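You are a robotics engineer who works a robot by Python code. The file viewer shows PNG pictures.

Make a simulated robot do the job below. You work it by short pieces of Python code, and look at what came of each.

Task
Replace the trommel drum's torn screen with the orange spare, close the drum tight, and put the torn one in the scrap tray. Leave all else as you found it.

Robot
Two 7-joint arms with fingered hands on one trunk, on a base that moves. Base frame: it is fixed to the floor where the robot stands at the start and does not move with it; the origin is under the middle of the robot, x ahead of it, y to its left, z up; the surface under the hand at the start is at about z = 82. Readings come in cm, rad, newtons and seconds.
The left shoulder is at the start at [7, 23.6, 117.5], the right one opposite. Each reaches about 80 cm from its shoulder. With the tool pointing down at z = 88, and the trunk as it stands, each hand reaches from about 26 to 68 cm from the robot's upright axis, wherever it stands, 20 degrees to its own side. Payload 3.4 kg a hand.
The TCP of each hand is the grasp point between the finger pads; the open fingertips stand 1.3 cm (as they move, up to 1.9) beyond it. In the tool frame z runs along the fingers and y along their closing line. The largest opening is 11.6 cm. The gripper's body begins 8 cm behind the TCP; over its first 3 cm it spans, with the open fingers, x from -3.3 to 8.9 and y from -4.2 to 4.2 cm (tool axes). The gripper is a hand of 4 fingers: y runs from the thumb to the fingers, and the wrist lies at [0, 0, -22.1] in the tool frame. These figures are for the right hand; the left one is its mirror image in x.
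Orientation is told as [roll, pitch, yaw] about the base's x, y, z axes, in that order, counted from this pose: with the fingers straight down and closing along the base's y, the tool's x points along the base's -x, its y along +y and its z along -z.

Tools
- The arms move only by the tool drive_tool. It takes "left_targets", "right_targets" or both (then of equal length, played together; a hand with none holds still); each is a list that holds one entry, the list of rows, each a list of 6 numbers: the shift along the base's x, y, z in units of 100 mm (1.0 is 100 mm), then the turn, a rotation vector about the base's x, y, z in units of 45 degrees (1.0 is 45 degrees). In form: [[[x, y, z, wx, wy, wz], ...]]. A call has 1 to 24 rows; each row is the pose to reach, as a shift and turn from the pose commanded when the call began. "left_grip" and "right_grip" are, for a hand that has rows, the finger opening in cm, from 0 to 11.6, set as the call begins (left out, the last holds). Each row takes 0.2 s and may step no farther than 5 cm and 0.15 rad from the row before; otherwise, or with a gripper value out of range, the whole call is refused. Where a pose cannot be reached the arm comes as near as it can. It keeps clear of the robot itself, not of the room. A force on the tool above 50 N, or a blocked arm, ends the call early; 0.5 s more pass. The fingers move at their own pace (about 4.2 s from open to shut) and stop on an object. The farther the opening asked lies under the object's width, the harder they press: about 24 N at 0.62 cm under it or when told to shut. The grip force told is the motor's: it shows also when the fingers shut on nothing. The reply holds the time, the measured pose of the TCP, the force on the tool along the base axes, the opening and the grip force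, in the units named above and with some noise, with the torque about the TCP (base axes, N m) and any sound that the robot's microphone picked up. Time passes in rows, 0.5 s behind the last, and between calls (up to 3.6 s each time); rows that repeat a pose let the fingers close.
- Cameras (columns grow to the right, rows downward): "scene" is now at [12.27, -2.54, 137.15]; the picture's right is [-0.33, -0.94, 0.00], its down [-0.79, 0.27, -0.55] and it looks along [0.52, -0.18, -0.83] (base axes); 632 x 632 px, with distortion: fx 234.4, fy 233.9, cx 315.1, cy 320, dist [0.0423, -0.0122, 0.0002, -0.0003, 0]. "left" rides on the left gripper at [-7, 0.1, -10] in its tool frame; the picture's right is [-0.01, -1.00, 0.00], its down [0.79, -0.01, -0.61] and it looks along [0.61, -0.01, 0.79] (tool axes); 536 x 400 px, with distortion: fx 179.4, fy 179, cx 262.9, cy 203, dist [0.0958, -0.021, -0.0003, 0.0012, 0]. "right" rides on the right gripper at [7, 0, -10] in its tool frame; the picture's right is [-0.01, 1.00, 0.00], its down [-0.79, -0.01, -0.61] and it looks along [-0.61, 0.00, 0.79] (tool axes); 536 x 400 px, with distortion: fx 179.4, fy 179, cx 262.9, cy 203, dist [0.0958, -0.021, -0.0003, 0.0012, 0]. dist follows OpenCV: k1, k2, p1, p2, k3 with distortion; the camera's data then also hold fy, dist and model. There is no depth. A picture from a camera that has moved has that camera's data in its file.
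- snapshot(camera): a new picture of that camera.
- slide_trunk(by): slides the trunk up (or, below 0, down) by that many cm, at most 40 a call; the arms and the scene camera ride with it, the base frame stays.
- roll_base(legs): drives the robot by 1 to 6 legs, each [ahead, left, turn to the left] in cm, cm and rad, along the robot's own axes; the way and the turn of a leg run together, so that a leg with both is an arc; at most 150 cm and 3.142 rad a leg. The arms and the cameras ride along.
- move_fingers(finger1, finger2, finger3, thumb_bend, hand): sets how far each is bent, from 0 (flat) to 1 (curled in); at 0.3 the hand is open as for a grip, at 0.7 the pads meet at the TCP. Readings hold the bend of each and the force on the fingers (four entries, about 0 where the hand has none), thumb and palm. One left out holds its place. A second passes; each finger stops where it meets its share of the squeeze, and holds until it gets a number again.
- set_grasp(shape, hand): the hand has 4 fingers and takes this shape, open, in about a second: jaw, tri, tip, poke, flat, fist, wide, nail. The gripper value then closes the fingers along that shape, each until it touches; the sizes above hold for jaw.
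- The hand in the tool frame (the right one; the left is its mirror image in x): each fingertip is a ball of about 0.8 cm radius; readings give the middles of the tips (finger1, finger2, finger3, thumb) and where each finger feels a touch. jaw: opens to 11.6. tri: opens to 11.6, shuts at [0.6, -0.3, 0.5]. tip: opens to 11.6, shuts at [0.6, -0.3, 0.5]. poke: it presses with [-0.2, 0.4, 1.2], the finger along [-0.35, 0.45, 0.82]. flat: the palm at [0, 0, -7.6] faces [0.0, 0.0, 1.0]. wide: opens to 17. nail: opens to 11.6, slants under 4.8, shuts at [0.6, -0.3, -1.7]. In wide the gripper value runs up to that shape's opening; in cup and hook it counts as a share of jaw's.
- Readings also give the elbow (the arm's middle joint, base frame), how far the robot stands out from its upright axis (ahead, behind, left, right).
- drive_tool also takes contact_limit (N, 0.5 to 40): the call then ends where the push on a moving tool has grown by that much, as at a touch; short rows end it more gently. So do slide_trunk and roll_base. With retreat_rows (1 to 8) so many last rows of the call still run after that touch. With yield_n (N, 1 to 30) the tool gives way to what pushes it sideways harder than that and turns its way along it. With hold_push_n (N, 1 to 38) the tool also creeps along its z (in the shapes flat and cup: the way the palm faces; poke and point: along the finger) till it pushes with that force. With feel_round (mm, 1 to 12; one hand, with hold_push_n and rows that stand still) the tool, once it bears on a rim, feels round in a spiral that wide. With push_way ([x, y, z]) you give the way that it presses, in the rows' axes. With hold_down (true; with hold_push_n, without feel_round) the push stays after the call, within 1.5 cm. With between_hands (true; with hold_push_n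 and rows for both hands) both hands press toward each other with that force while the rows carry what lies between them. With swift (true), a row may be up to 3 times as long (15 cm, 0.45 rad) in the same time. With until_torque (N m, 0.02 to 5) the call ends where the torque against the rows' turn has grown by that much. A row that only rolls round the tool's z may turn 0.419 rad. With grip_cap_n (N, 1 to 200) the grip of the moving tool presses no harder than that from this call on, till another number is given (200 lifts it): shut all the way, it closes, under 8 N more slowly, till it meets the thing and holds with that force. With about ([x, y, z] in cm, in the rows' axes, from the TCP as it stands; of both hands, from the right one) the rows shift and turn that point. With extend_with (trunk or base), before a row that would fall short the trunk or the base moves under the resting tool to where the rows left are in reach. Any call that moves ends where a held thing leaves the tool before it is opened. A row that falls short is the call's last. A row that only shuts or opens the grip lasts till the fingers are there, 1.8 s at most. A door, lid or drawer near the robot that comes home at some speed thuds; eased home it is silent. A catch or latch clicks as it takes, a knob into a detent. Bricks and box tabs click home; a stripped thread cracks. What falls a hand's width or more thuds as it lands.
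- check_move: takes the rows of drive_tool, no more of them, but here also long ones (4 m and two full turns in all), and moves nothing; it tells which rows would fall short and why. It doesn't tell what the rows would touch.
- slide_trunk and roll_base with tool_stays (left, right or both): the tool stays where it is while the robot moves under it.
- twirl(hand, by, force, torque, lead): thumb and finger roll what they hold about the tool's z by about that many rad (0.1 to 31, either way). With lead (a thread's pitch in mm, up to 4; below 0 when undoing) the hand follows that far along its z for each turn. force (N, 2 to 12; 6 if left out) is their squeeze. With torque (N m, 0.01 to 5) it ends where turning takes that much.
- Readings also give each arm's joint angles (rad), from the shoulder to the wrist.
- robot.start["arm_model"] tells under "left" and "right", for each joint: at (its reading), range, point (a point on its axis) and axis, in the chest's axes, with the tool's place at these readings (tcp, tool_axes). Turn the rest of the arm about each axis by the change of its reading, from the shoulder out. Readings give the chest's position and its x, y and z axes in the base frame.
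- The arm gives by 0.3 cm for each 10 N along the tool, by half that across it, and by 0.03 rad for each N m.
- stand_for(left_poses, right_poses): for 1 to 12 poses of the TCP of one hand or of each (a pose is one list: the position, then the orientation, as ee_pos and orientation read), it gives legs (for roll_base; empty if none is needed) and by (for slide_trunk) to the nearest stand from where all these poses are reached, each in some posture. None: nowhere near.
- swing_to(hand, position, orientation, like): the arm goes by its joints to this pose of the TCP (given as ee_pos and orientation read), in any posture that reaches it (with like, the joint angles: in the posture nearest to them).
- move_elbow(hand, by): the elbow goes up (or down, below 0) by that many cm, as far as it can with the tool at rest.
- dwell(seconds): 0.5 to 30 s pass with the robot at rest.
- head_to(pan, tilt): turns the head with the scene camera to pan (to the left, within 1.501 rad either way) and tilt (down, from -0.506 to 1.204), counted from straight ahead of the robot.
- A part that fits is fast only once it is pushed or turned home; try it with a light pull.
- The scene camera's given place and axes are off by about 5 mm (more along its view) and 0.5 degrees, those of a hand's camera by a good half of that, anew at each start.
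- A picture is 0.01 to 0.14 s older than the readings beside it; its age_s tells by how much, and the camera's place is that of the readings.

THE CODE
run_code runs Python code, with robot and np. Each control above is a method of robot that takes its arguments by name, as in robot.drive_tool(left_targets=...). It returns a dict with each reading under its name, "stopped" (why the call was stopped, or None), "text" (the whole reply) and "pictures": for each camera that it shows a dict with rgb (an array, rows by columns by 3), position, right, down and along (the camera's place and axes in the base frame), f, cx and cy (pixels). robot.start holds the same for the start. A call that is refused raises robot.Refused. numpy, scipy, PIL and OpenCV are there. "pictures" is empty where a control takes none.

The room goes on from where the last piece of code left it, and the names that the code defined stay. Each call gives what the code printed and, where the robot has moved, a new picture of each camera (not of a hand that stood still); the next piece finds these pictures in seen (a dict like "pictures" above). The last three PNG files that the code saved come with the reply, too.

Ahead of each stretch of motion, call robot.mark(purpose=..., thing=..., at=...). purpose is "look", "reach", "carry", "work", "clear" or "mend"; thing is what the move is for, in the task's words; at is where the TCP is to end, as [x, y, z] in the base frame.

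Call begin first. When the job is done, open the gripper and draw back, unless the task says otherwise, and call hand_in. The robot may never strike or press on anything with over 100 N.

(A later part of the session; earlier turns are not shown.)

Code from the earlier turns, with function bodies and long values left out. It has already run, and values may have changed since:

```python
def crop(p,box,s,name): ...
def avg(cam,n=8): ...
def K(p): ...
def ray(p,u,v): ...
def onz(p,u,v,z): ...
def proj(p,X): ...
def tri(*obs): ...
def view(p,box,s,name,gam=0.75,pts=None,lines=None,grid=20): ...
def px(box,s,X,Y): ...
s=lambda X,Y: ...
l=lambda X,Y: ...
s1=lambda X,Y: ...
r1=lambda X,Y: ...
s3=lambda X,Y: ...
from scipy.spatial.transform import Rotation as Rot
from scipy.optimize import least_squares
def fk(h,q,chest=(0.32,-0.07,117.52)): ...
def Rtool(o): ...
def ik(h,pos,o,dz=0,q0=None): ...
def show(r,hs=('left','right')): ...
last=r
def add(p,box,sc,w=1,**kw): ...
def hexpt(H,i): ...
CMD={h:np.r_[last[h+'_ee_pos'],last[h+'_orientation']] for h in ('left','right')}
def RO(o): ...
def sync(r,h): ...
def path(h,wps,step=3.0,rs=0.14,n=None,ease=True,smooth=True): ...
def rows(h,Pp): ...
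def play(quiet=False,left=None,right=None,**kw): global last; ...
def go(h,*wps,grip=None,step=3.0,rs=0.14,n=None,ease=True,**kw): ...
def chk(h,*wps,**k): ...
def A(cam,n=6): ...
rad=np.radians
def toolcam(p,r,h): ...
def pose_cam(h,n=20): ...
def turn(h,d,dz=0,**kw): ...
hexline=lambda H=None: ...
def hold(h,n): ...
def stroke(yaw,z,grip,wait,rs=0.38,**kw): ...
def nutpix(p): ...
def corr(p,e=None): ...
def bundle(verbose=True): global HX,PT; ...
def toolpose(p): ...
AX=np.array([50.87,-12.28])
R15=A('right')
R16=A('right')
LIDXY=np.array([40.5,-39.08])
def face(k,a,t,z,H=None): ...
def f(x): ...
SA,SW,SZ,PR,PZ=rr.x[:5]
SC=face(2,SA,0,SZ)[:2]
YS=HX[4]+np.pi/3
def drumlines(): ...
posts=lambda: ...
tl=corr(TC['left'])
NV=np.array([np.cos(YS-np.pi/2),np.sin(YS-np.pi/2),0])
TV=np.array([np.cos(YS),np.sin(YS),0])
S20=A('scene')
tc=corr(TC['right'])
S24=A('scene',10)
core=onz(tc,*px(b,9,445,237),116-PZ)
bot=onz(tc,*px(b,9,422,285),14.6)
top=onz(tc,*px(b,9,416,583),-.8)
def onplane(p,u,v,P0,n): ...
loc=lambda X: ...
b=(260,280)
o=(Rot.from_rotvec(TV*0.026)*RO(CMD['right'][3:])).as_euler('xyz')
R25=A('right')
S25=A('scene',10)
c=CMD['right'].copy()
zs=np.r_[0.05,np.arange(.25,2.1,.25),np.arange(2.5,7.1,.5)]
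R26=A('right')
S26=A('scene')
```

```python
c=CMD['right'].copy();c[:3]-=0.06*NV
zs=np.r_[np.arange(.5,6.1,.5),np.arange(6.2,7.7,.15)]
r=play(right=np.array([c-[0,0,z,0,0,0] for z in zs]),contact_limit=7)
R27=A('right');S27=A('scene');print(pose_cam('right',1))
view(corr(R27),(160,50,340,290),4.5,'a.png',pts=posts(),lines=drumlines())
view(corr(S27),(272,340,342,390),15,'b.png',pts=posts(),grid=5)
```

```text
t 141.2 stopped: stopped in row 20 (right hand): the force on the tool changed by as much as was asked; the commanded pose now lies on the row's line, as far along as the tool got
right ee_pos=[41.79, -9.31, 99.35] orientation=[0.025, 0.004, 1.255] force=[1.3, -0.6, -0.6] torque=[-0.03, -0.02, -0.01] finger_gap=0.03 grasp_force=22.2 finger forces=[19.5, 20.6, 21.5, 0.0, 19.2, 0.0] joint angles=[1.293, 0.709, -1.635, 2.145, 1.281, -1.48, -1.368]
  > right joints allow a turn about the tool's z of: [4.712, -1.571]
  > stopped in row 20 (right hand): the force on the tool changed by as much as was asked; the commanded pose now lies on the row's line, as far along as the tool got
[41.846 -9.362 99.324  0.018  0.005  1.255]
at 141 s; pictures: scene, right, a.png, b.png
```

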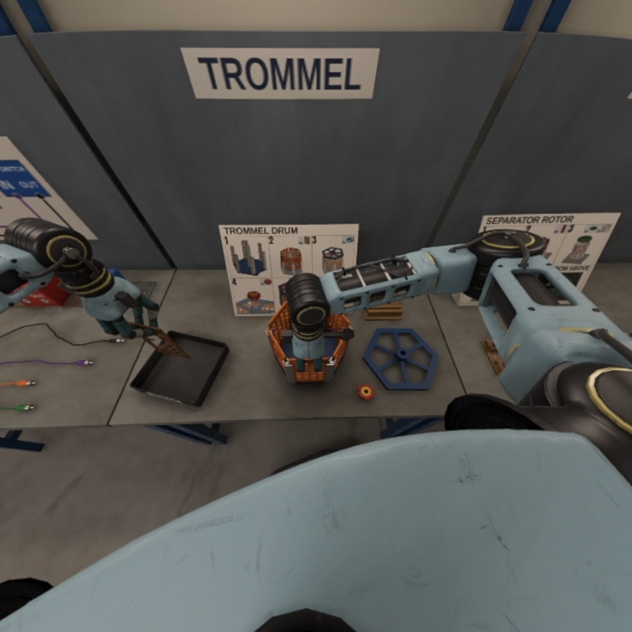

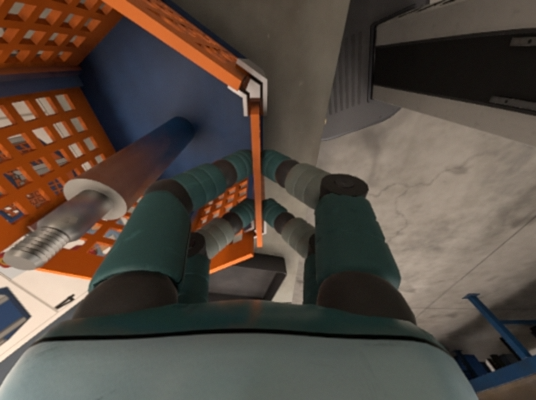

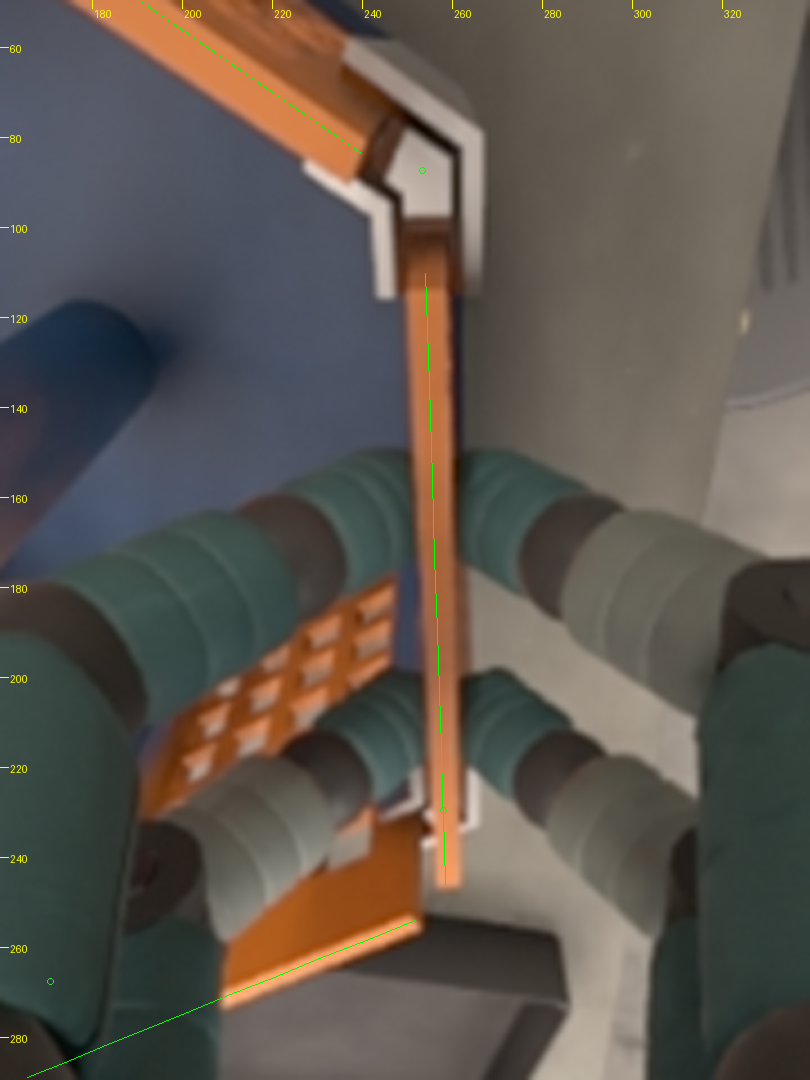

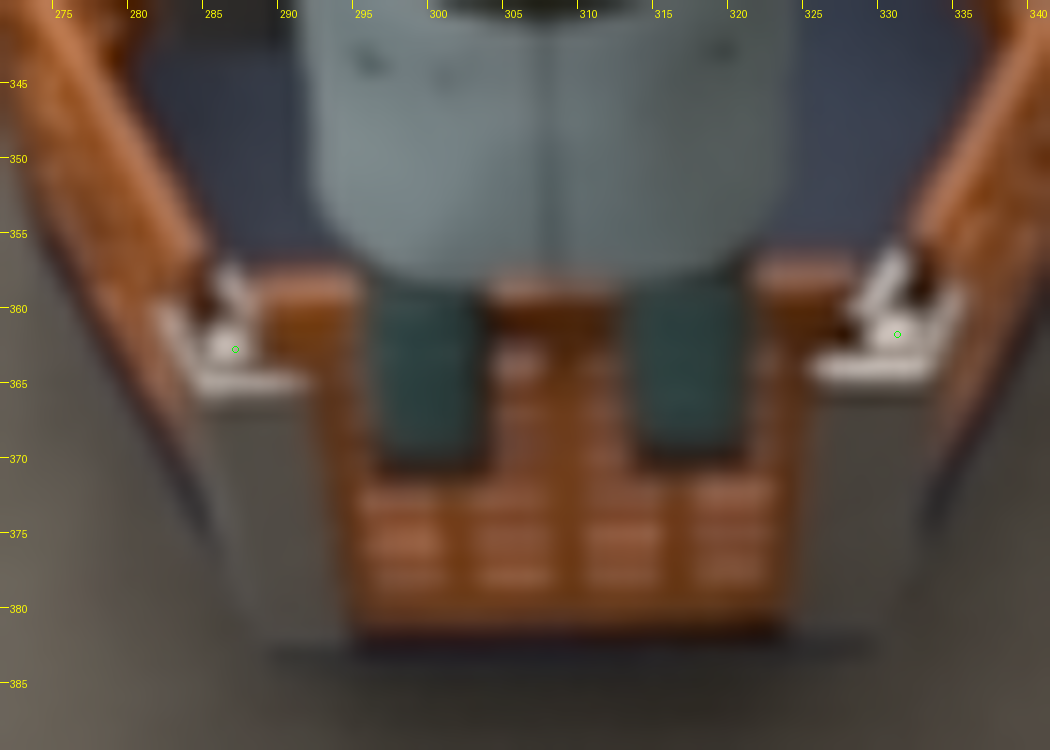

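```python
CMD['right'][:3]=[41.82,-9.34,99.33]
robot.mark(purpose='clear',thing="the orange spare",at=[*SC,104])
r=play(right=np.vstack([hold('right',4),path('right',[[*SC,104,0,0,YS]],step=1.5)]),right_grip=3.3)
R28=A('right')
view(corr(R28),(60,20,340,290),4,'a.png',pts=posts(),lines=drumlines())
CMD['right'][3:]=np.mean([last['right_orientation'],pose_cam('right',1)[3:],CMD['right'][3:]],0)
robot.mark(purpose='reach',thing="the drum's lid",at=[*LIDXY,85])
W=[[40.5,-18,105,0,0,rad(55)],[40,-32,102,0,0,rad(28)],[*LIDXY,94,0,0,rad(12)],[*LIDXY,90,0,0,rad(12)]]
Pp=path('right',W);t=robot.check_move(right_targets=[rows('right',Pp)])['text'];print(t)
if t.startswith('every'): r=play(right=Pp)
R29=A('right');S29=A('scene');print(pose_cam('right',1))
view(corr(R29),(90,20,430,260),3.5,'b.png')
view(corr(S29),(255,285,360,390),9,'c.png')
```

```text
t 144.3 stopped: None
right ee_pos=[41.77, -9.2, 103.94] orientation=[0.008, -0.002, 1.254] force=[0.9, -0.4, 1.1] torque=[0.0, 0.0, 0.01] finger_gap=3.36 grasp_force=0.1 finger forces=[0.0, 0.1, 0.0, 0.1, 0.1, 0.0] joint angles=[1.365, 0.717, -1.555, 2.201, 1.377, -1.562, -1.34]
  > right joints allow a turn about the tool's z of: [4.538, -1.571]
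every row is in reach
right fingertips at the last pose, as now bent (base frame): [[38.1, -37.0, 89.4], [41.8, -36.3, 89.5], [42.8, -41.1, 89.5], [39.1, -41.9, 89.5]]
t 147.8 stopped: None
right ee_pos=[40.44, -39.25, 90.07] orientation=[-0.002, -0.005, 0.212] force=[0.3, -0.2, 0.3] torque=[0.06, -0.03, 0.03] finger_gap=3.36 grasp_force=0.1 finger forces=[0.0, 0.0, 0.1, 0.0, 0.0, 0.1] joint angles=[1.018, 1.524, -1.656, 2.009, 1.236, -1.009, -1.196]
  > right joints allow a turn about the tool's z of: [4.189, -1.745]
[ 40.381 -39.185  89.948  -0.003  -0.001   0.212]
at 148 s; pictures: scene, right, a.png, b.png, c.png
```

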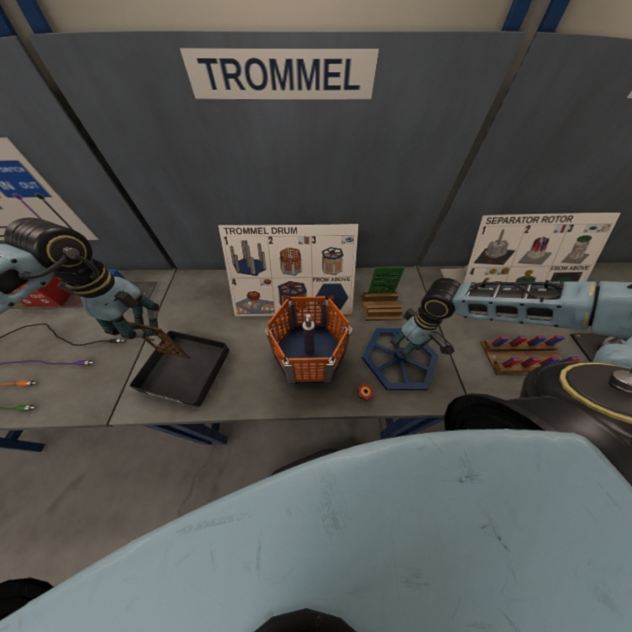

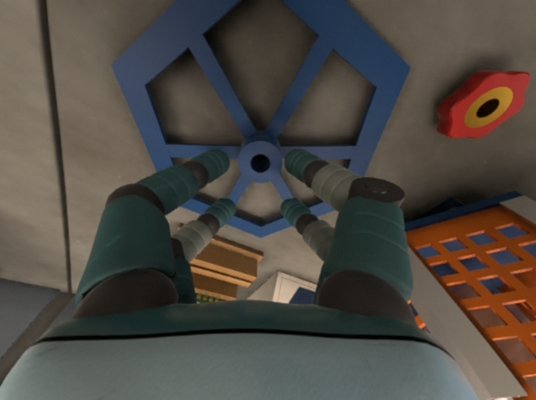

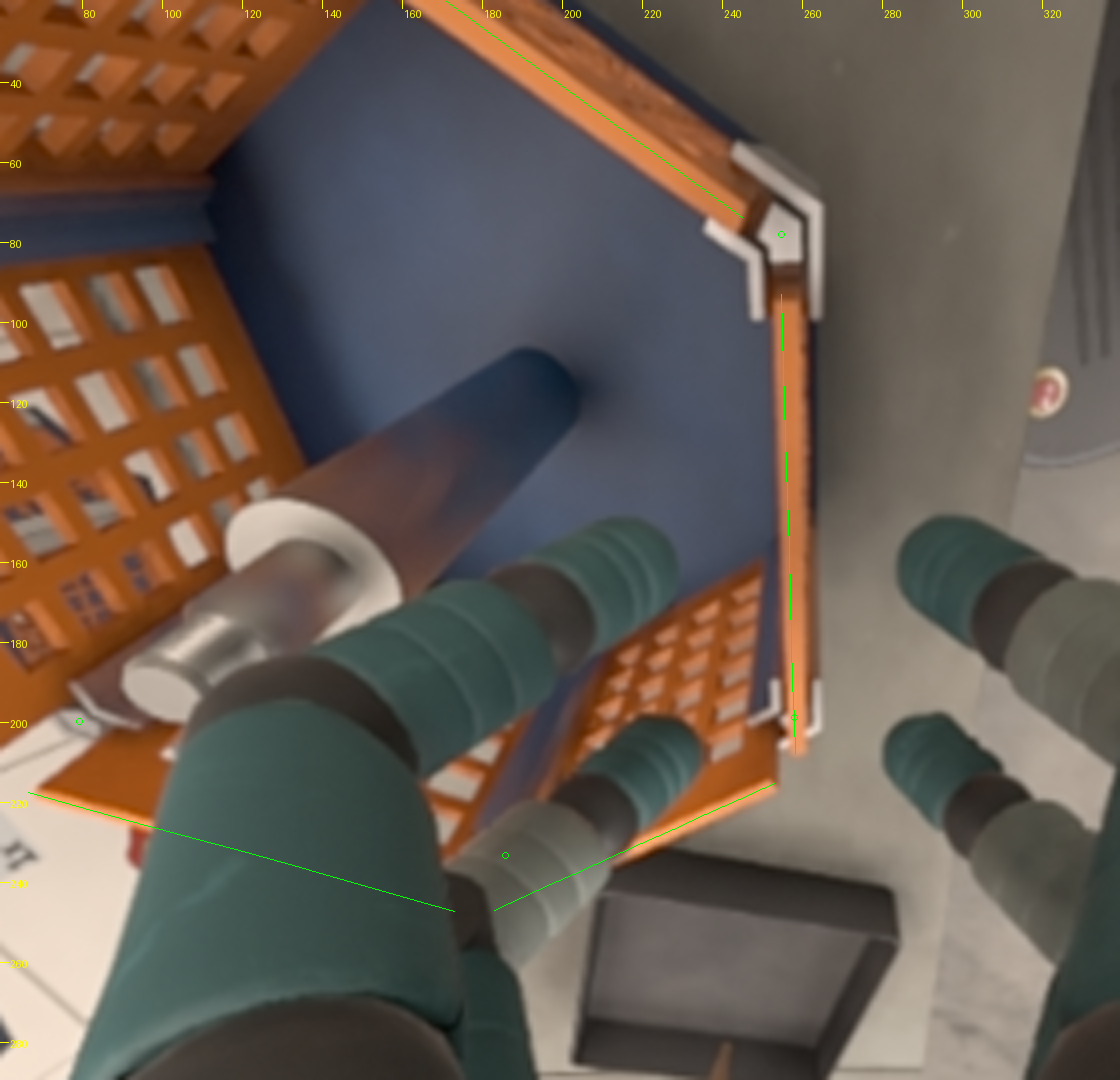

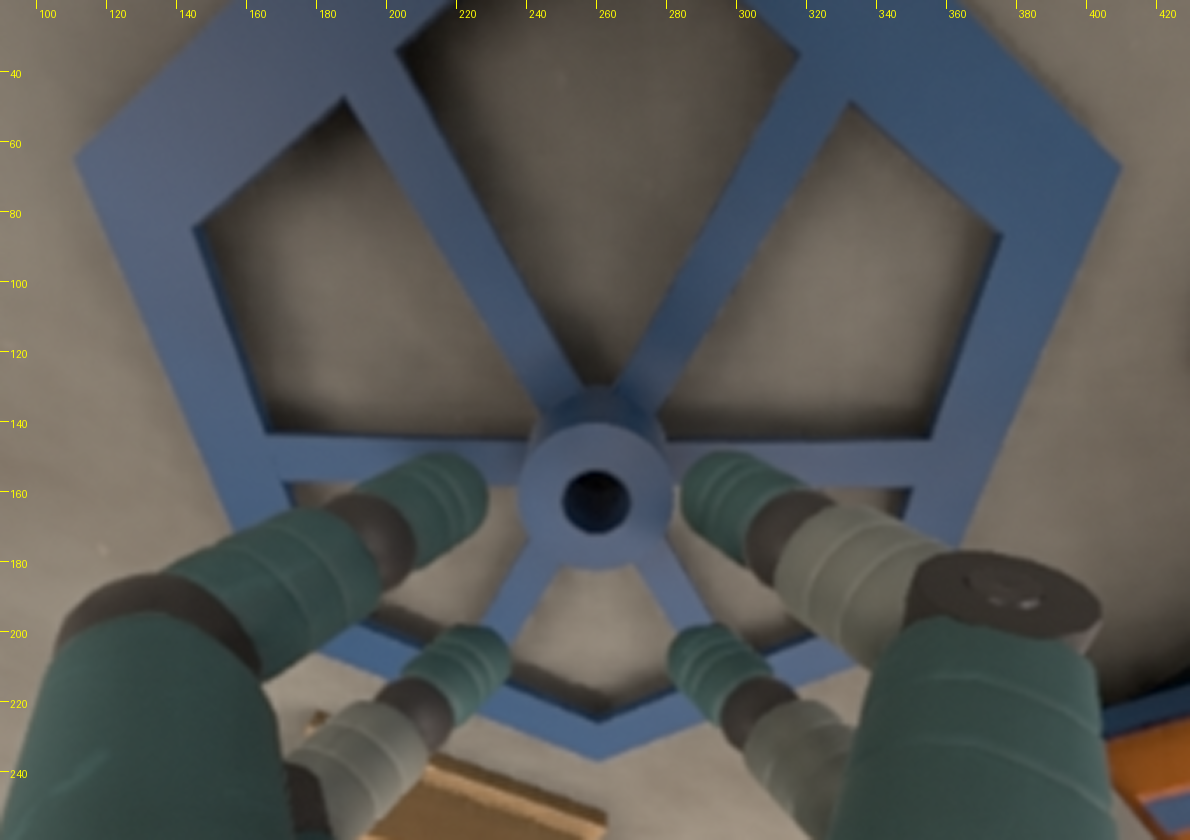

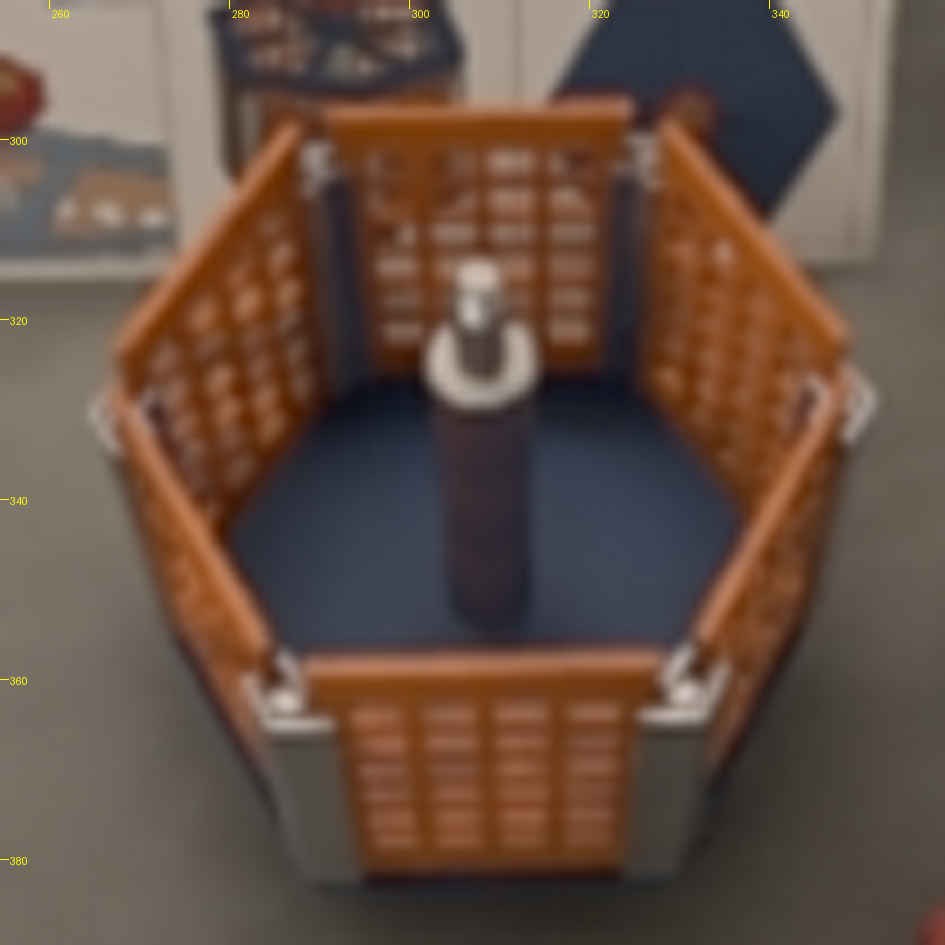

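```python
def lidfit(uvs,full=False):
    M=np.array([[12*np.cos(a),12*np.sin(a),0] for a in rad([-60,60,180])])
    def f(x):
        Rm=Rot.from_rotvec([0,0,x[3]]).as_matrix();return (proj(tc,M@Rm.T+x[:3])-np.array(uvs)).ravel()
    r=least_squares(f,[0,0,5,0]);return np.r_[r.x[:3],np.degrees(r.x[3])],r.fun
b=(90,20)
print(lidfit([px(b,3.5,*q) for q in [(77,166),(1125,158),(604,763)]]))
x,e=lidfit([px(b,3.5,*q) for q in [(74,158),(1123,167),(598,762)]]);print(x,e)
CMD['right'][:3]=np.mean([last['right_ee_pos'],pose_cam('right',1)[:3],CMD['right'][:3]],0)
g=CMD['right'].copy();g[:3]+=Rtool(g[3:])@np.r_[x[:2],x[2]-1.7];g[5]-=rad(x[3]);print(g)
r=go('right',g,step=1.2)
r=go('right',g,grip=0.0,n=8,grip_cap_n=24)
R30=A('right');view(corr(R30),(20,0,500,300),2.5,'a.png')
```

```text
(array([-0.088,  0.236,  6.503,  0.036]), array([-0.035, -0.057, -0.055,  0.038,  0.196,  0.035]))
[-0.091  0.18   6.497  0.765] [ 0.024 -0.186 -0.197 -0.006  0.374  0.368]
[ 40.492 -38.977  85.209   0.      0.      0.196]
t 150.0 stopped: None
right ee_pos=[40.5, -38.91, 85.13] orientation=[-0.001, -0.002, 0.204] force=[-0.2, -1.0, 0.4] torque=[0.01, 0.0, 0.0] finger_gap=3.36 grasp_force=0.0 finger forces=[0.0, 0.1, 0.0, 0.0, 0.1, 0.0] joint angles=[1.045, 1.41, -1.81, 1.885, 1.189, -0.888, -1.148]
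  > right joints allow a turn about the tool's z of: [4.189, -1.745]
t 153.1 stopped: None
right ee_pos=[40.59, -38.82, 85.11] orientation=[-0.001, 0.0, 0.204] force=[0.9, 0.3, -0.8] torque=[0.01, -0.01, 0.01] finger_gap=1.83 grasp_force=24.3 finger forces=[24.6, 20.9, 22.9, 0.0, 21.5, 0.0] joint angles=[1.045, 1.408, -1.812, 1.883, 1.189, -0.887, -1.148]
  > right joints allow a turn about the tool's z of: [4.189, -1.745]
at 153 s; pictures: scene, right, a.png
```

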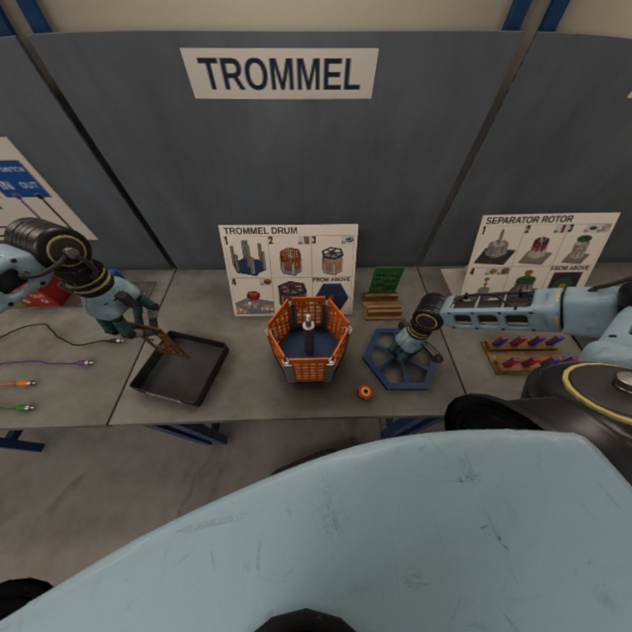

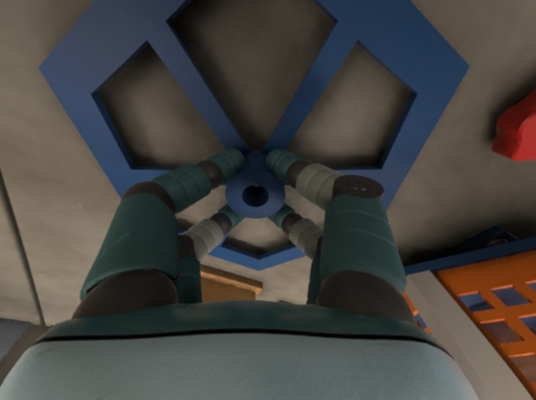

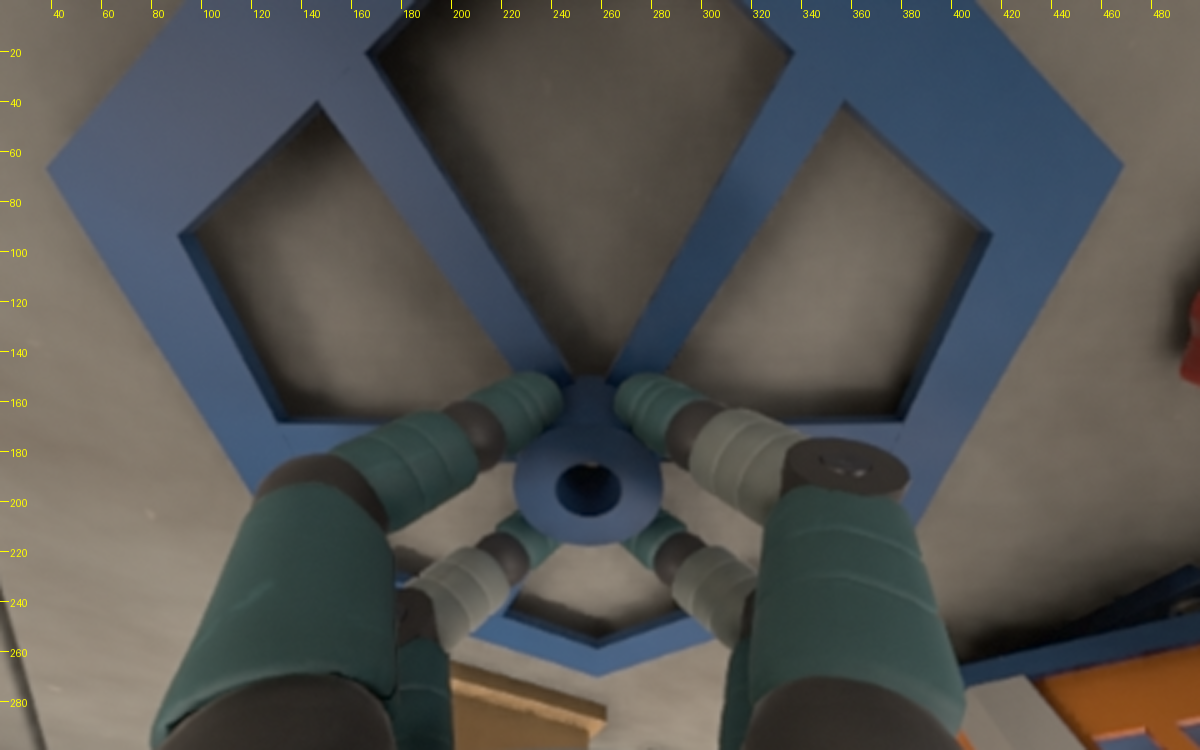

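```python
robot.mark(purpose='carry',thing="the drum's lid",at=[*AX,102.3])
c=CMD['right'].copy()
W=[c[:3]+[0,0,3],[41,-38.5,106.5,0,0,rad(11.6)],[44,-31,110.3,0,0,rad(11.7)],[*AX,110,0,0,rad(11.7)]]
Pp=np.vstack([c+[0,0,.3,0,0,0],path('right',W,step=2.4)]);print(len(Pp));t=robot.check_move(right_targets=[rows('right',Pp[-24:])])['text'];print(t)
if t.startswith('every'): r=play(right=Pp)
R31=A('right');S31=A('scene');print(pose_cam('right',1))
view(corr(R31),(20,0,500,300),2.5,'a.png',pts=posts())
view(corr(R31),(215,110,305,230),9,'b.png',grid=10)
view(corr(R16),(215,110,305,230),9,'c.png',grid=10)
```

```text
23
every row is in reach
right fingertips at the last pose, as now bent (base frame): [[48.7, -11.3, 109.5], [52.5, -10.6, 109.6], [53.0, -13.2, 109.5], [49.3, -14.0, 109.6]]
t 159.1 stopped: None
right ee_pos=[50.77, -12.32, 110.07] orientation=[-0.001, -0.002, 0.204] force=[0.1, 0.8, -3.3] torque=[0.0, -0.01, 0.01] finger_gap=1.83 grasp_force=23.8 finger forces=[26.2, 20.2, 25.3, 0.0, 21.0, 0.0] joint angles=[1.482, 0.716, -1.443, 1.92, 1.525, -1.656, -0.574]
  > right joints allow a turn about the tool's z of: [3.491, -2.269]
[ 50.544 -12.329 110.065  -0.002   0.001   0.203]
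at 159 s; pictures: scene, right, a.png, b.png, c.png
```

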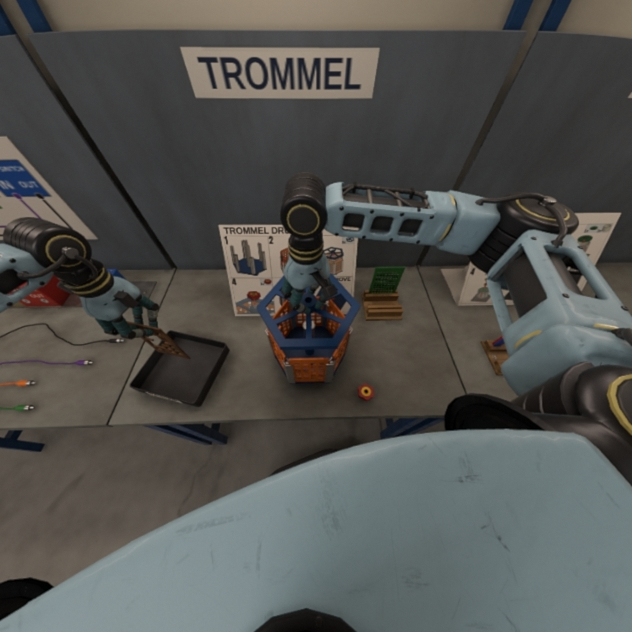

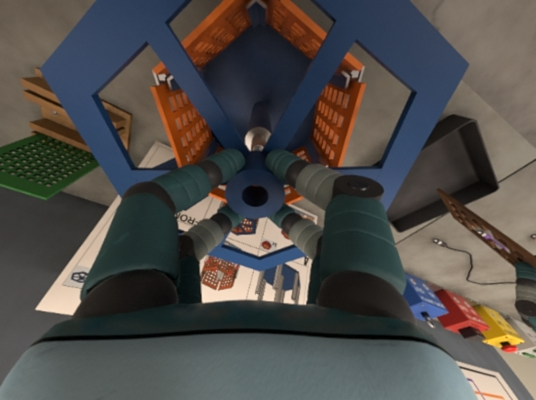

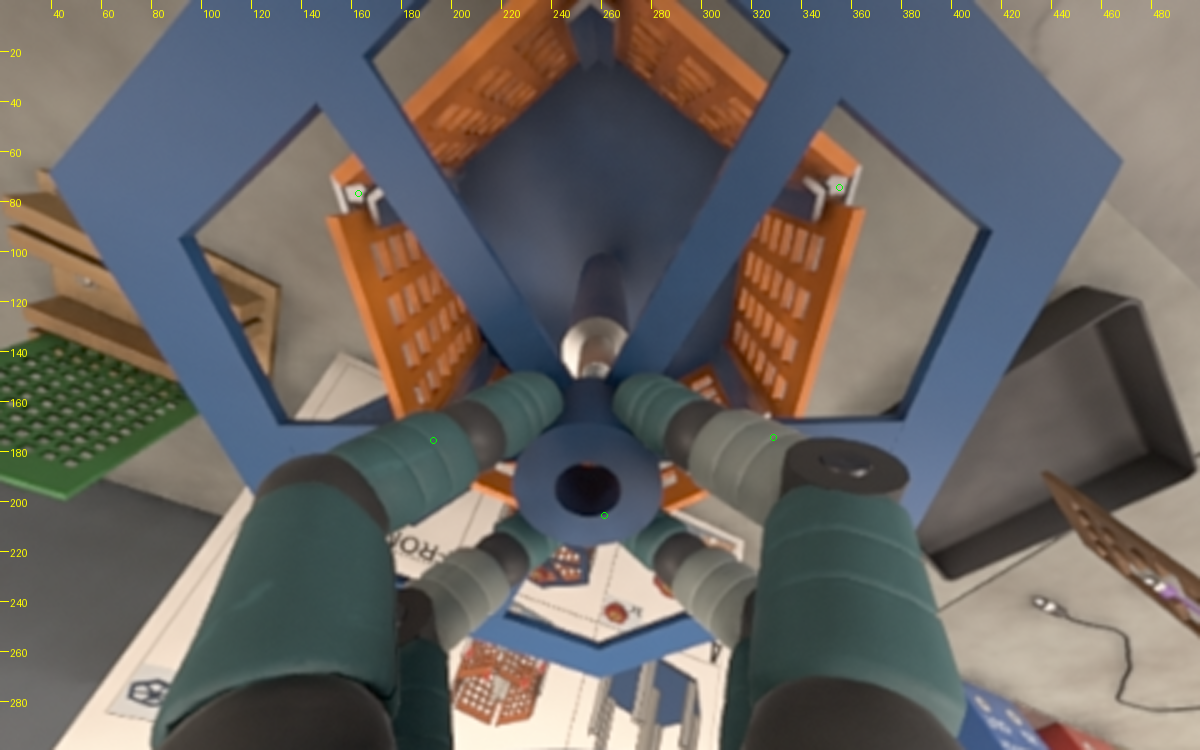

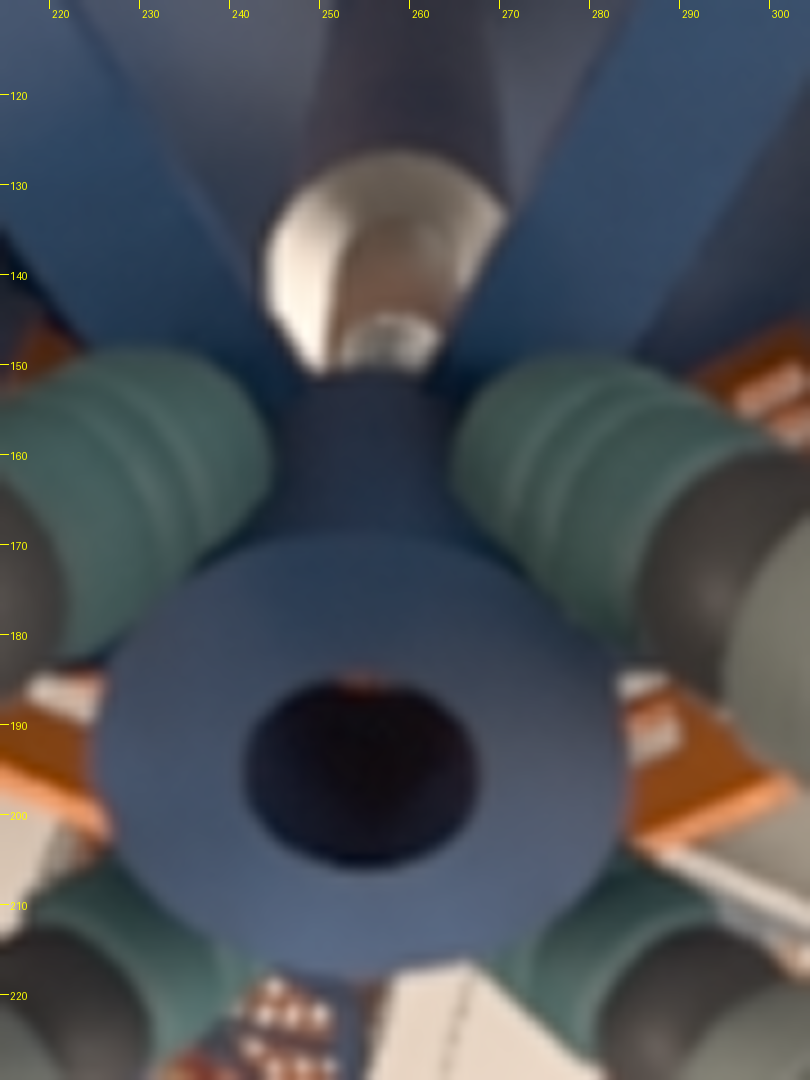

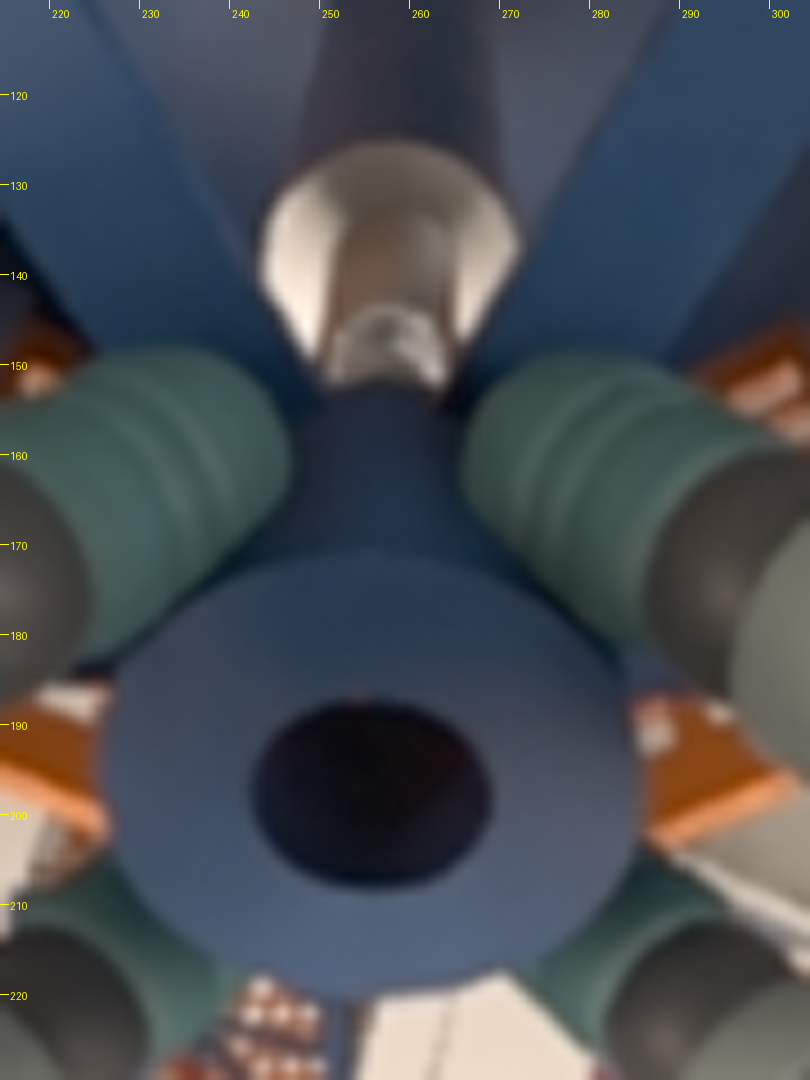

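```python
b=(20,0)
q30=[(46,168),(1124,165),(598,678),(178,236),(992,235),(598,649),(317,100),(845,100),(365,53),(795,52),(277,423),(905,422)]
q31=[(51,174),(1122,160),(600,677),(179,239),(992,231),(600,648),(317,103),(839,98),(364,56),(789,51),(279,425),(905,420)]
q16=[(46,161),(1132,181),(596,682),(178,231),(999,246),(595,652),(327,100),(854,110),(374,53),(806,61),(275,422),(910,431)]
x,e=lidfit([px(b,2.5,*q) for q in q30[:3]]);print(x)
LM=(np.array([onz(tc,*px(b,2.5,*q),x[2]) for q in q30])-x[:3])@Rot.from_rotvec([0,0,rad(x[3])]).as_matrix()
def lid6(qs):
    uv=np.array([px(b,2.5,*q) for q in qs])
    r=least_squares(lambda x:(proj(tc,Rot.from_rotvec(x[3:]).apply(LM)+x[:3])-uv).ravel(),[0,0,1.7,0,0,0]);print('lid',r.x[:3],np.degrees(r.x[3:]),r.fun.std());return r.x
l31=lid6(q31);l16=lid6(q16)
def drumfit(qs,collar,o):
    Rt=Rtool(o);M=np.array([[PR*np.cos(a),PR*np.sin(a),0] for a in rad([240,120])]+[[0,0,1.9]])
    uv=np.array([px(b,2.5,*q) for q in qs]+[collar])
    def f(x):
        M[2,2]=x[4];return (proj(tc,(Rot.from_rotvec([0,0,x[3]]).apply(M)+x[:3])@Rt)-uv).ravel()
    r=least_squares(f,[0,0,-12,.2,1.9]);print('drum rel',r.x[:3],'tool',r.x[:3]@Rt,np.degrees(r.x[3]),r.x[4],r.fun);return r.x
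d31=drumfit([(356,193),(838,187)],px((215,110),9,391,272),[-.0015,-.0005,.2035])
d16=drumfit([(352,185),(839,184)],px((215,110),9,390,262),[.002,-.001,.213])
Rt=Rtool([-.0015,-.0005,.2035]);print('lid rel',Rt@l31[:3],np.degrees(Rt@l31[3:]))
Rt6=Rtool([.002,-.001,.213]);print('lid16 rel',Rt6@l16[:3],np.degrees(Rt6@l16[3:]))
```

```text
[-0.009 -0.093  1.595  0.2  ]
lid [-0.014 -0.108  1.645] [-0.192 -0.128 -0.263] 0.3157224078627705
lid [-0.069 -0.024  1.459] [-0.16  -0.167  1.146] 0.4360386439509551
drum rel [  0.348  -0.049 -12.384] tool [-0.325 -0.1   12.385] 11.909344019633549 1.6267731401353787 [-0.296 -0.075 -0.322  0.036  0.747  0.044]
drum rel [  0.189  -0.081 -12.311] tool [-0.155 -0.143 12.31 ] 11.989229300113713 1.6875348772933212 [-0.185 -0.045 -0.203  0.023  0.469  0.026]
lid rel [ 0.036 -0.106 -1.644] [ 0.214 -0.086  0.264]
lid16 rel [ 0.074 -0.006 -1.459] [ 0.192 -0.127 -1.146]
at 159 s; pictures: none, as the robot has not moved
```

```python
c=CMD['right'].copy();c[:2]+=[.25,.08]
zs=np.r_[np.arange(.5,2.1,.5),np.arange(2.25,3.6,.25),np.arange(4,6.6,.5)]
r=play(right=np.array([c-[0,0,z,0,0,0] for z in zs]),contact_limit=4)
R32=A('right');print(pose_cam('right',1))
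view(corr(R32),(20,0,500,300),2.5,'a.png',pts=posts())
view(corr(R32),(215,150,305,230),9,'b.png',grid=10)
```

```text
t 162.8 stopped: stopped in row 16 (right hand): the force on the tool changed by as much as was asked; the commanded pose now lies on the row's line, as far along as the tool got
right ee_pos=[51.03, -12.01, 104.69] orientation=[-0.001, 0.0, 0.202] force=[-2.7, -0.7, -3.0] torque=[-0.01, 0.02, 0.02] finger_gap=1.83 grasp_force=24.0 finger forces=[28.5, 20.6, 28.1, 0.0, 24.9, 0.0] joint angles=[1.386, 0.703, -1.499, 1.885, 1.417, -1.567, -0.595]
  > right joints allow a turn about the tool's z of: [3.665, -2.269]
  > stopped in row 16 (right hand): the force on the tool changed by as much as was asked; the commanded pose now lies on the row's line, as far along as the tool got
[ 51.076 -12.146 104.647  -0.003   0.002   0.202]
at 163 s; pictures: scene, right, a.png, b.png
```

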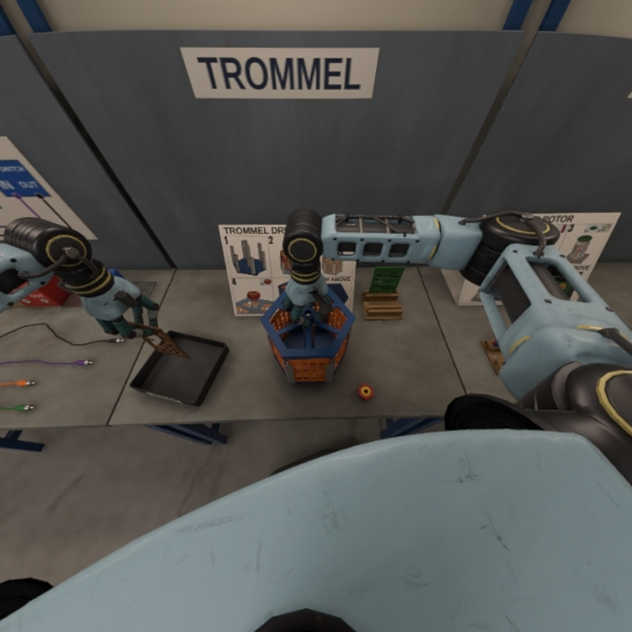

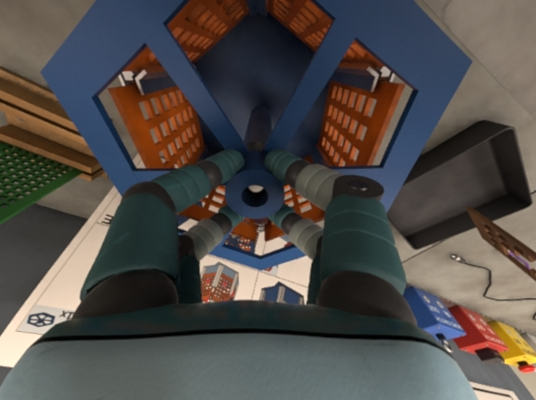

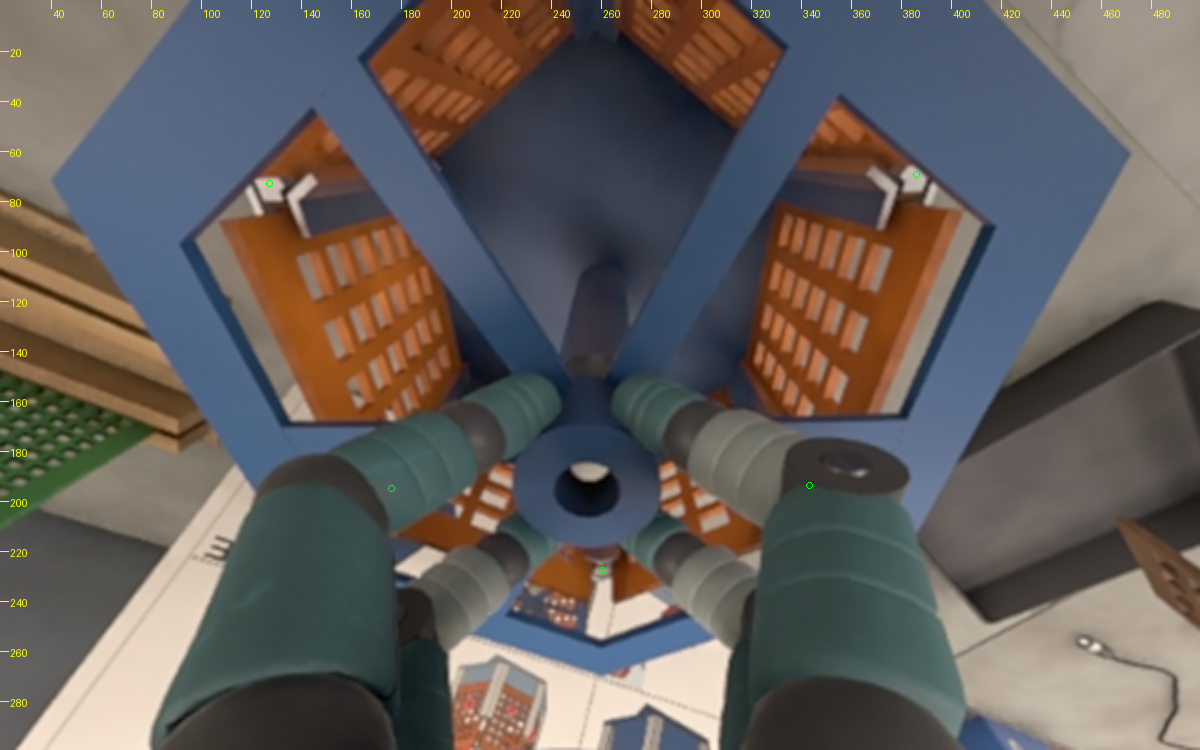

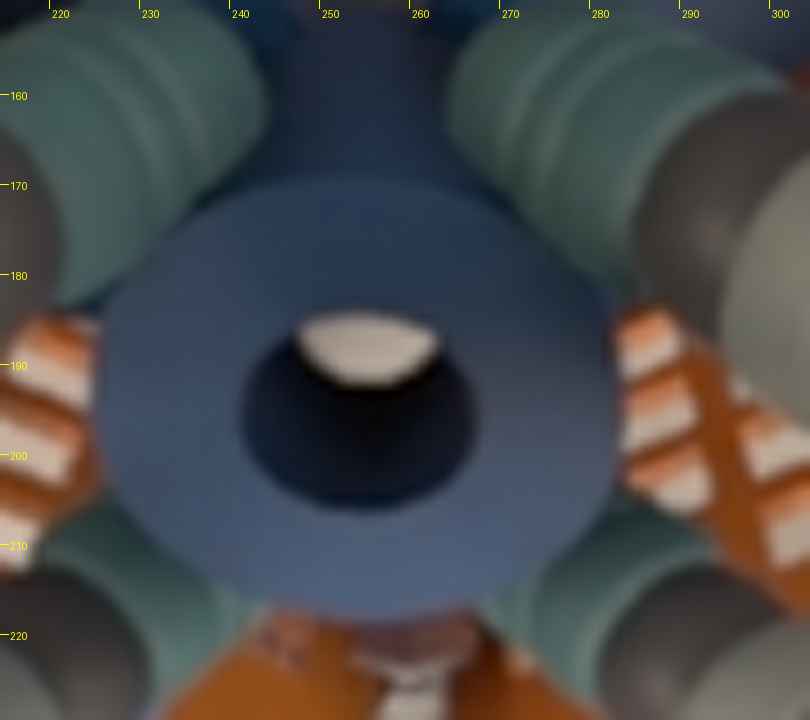

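```python
q32=[(51,180),(1131,154),(602,676),(180,244),(996,226),(602,647),(313,107),(838,93),(358,58),(788,46),(281,427),(908,417)]
l32=lid6(q32);o=[-.002,.001,.202];Rt=Rtool(o);print('lid rel',Rt@l32[:3],np.degrees(Rt@l32[3:]))
M=np.array([[PR*np.cos(a),PR*np.sin(a),0] for a in rad([240,120])]);uv=np.array([px(b,2.5,*q) for q in [(270,188),(913,180)]])
rr=least_squares(lambda x:(proj(tc,(Rot.from_rotvec([0,0,x[3]]).apply(M)+x[:3])@Rt)-uv).ravel(),[0,0,-7,.2]);print(rr.x[:3],np.degrees(rr.x[3]))
print('stud far edge',onz(tc,*px((215,150),9,368,386),104.67-104.34),'hole',onz(tc,*px((215,150),9,360,418),-.68))
```

```text
lid [-0.008 -0.107  1.613] [-0.633  0.363 -0.853] 0.3211803703040846
lid rel [ 0.028 -0.107 -1.613] [0.548 0.485 0.852]
[-0.059 -0.15  -7.006] 11.871445023149331
stud far edge [-0.445 -0.136  0.33 ] hole [-0.029 -0.146 -0.68 ]
at 163 s; pictures: none, as the robot has not moved
```

```python
c=CMD['right'].copy();c[:2]+=[-.14,-.05];c[3:]+=rad([-.3,-.3,-.5])
zs=np.r_[0,np.arange(.15,3.1,.15)]
r=play(right=np.array([c-[0,0,z,0,0,0] for z in zs]),contact_limit=9)
R33=A('right');S33=A('scene');print(pose_cam('right',1))
view(corr(R33),(20,0,500,300),2.5,'a.png',pts=posts())
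view(corr(R15),(20,0,500,300),2.5,'b.png',pts=posts())
view(corr(S33),(255,285,360,390),9,'c.png',lines=hexline())
```

```text
t 167.8 stopped: stopped in row 21 (right hand): the force on the tool changed by as much as was asked; the commanded pose now lies on the row's line, as far along as the tool got
right ee_pos=[51.04, -12.0, 102.23] orientation=[-0.008, -0.009, 0.192] force=[-0.4, 0.2, -3.3] torque=[0.03, -0.01, 0.05] finger_gap=1.82 grasp_force=24.8 finger forces=[28.6, 21.0, 28.7, 0.0, 24.5, 0.0] joint angles=[1.342, 0.703, -1.525, 1.885, 1.358, -1.525, -0.579]
  > right joints allow a turn about the tool's z of: [3.665, -2.443]
  > stopped in row 21 (right hand): the force on the tool changed by as much as was asked; the commanded pose now lies on the row's line, as far along as the tool got
[ 50.958 -12.14  102.242  -0.009  -0.007   0.193]
at 168 s; pictures: scene, right, a.png, b.png, c.png
```

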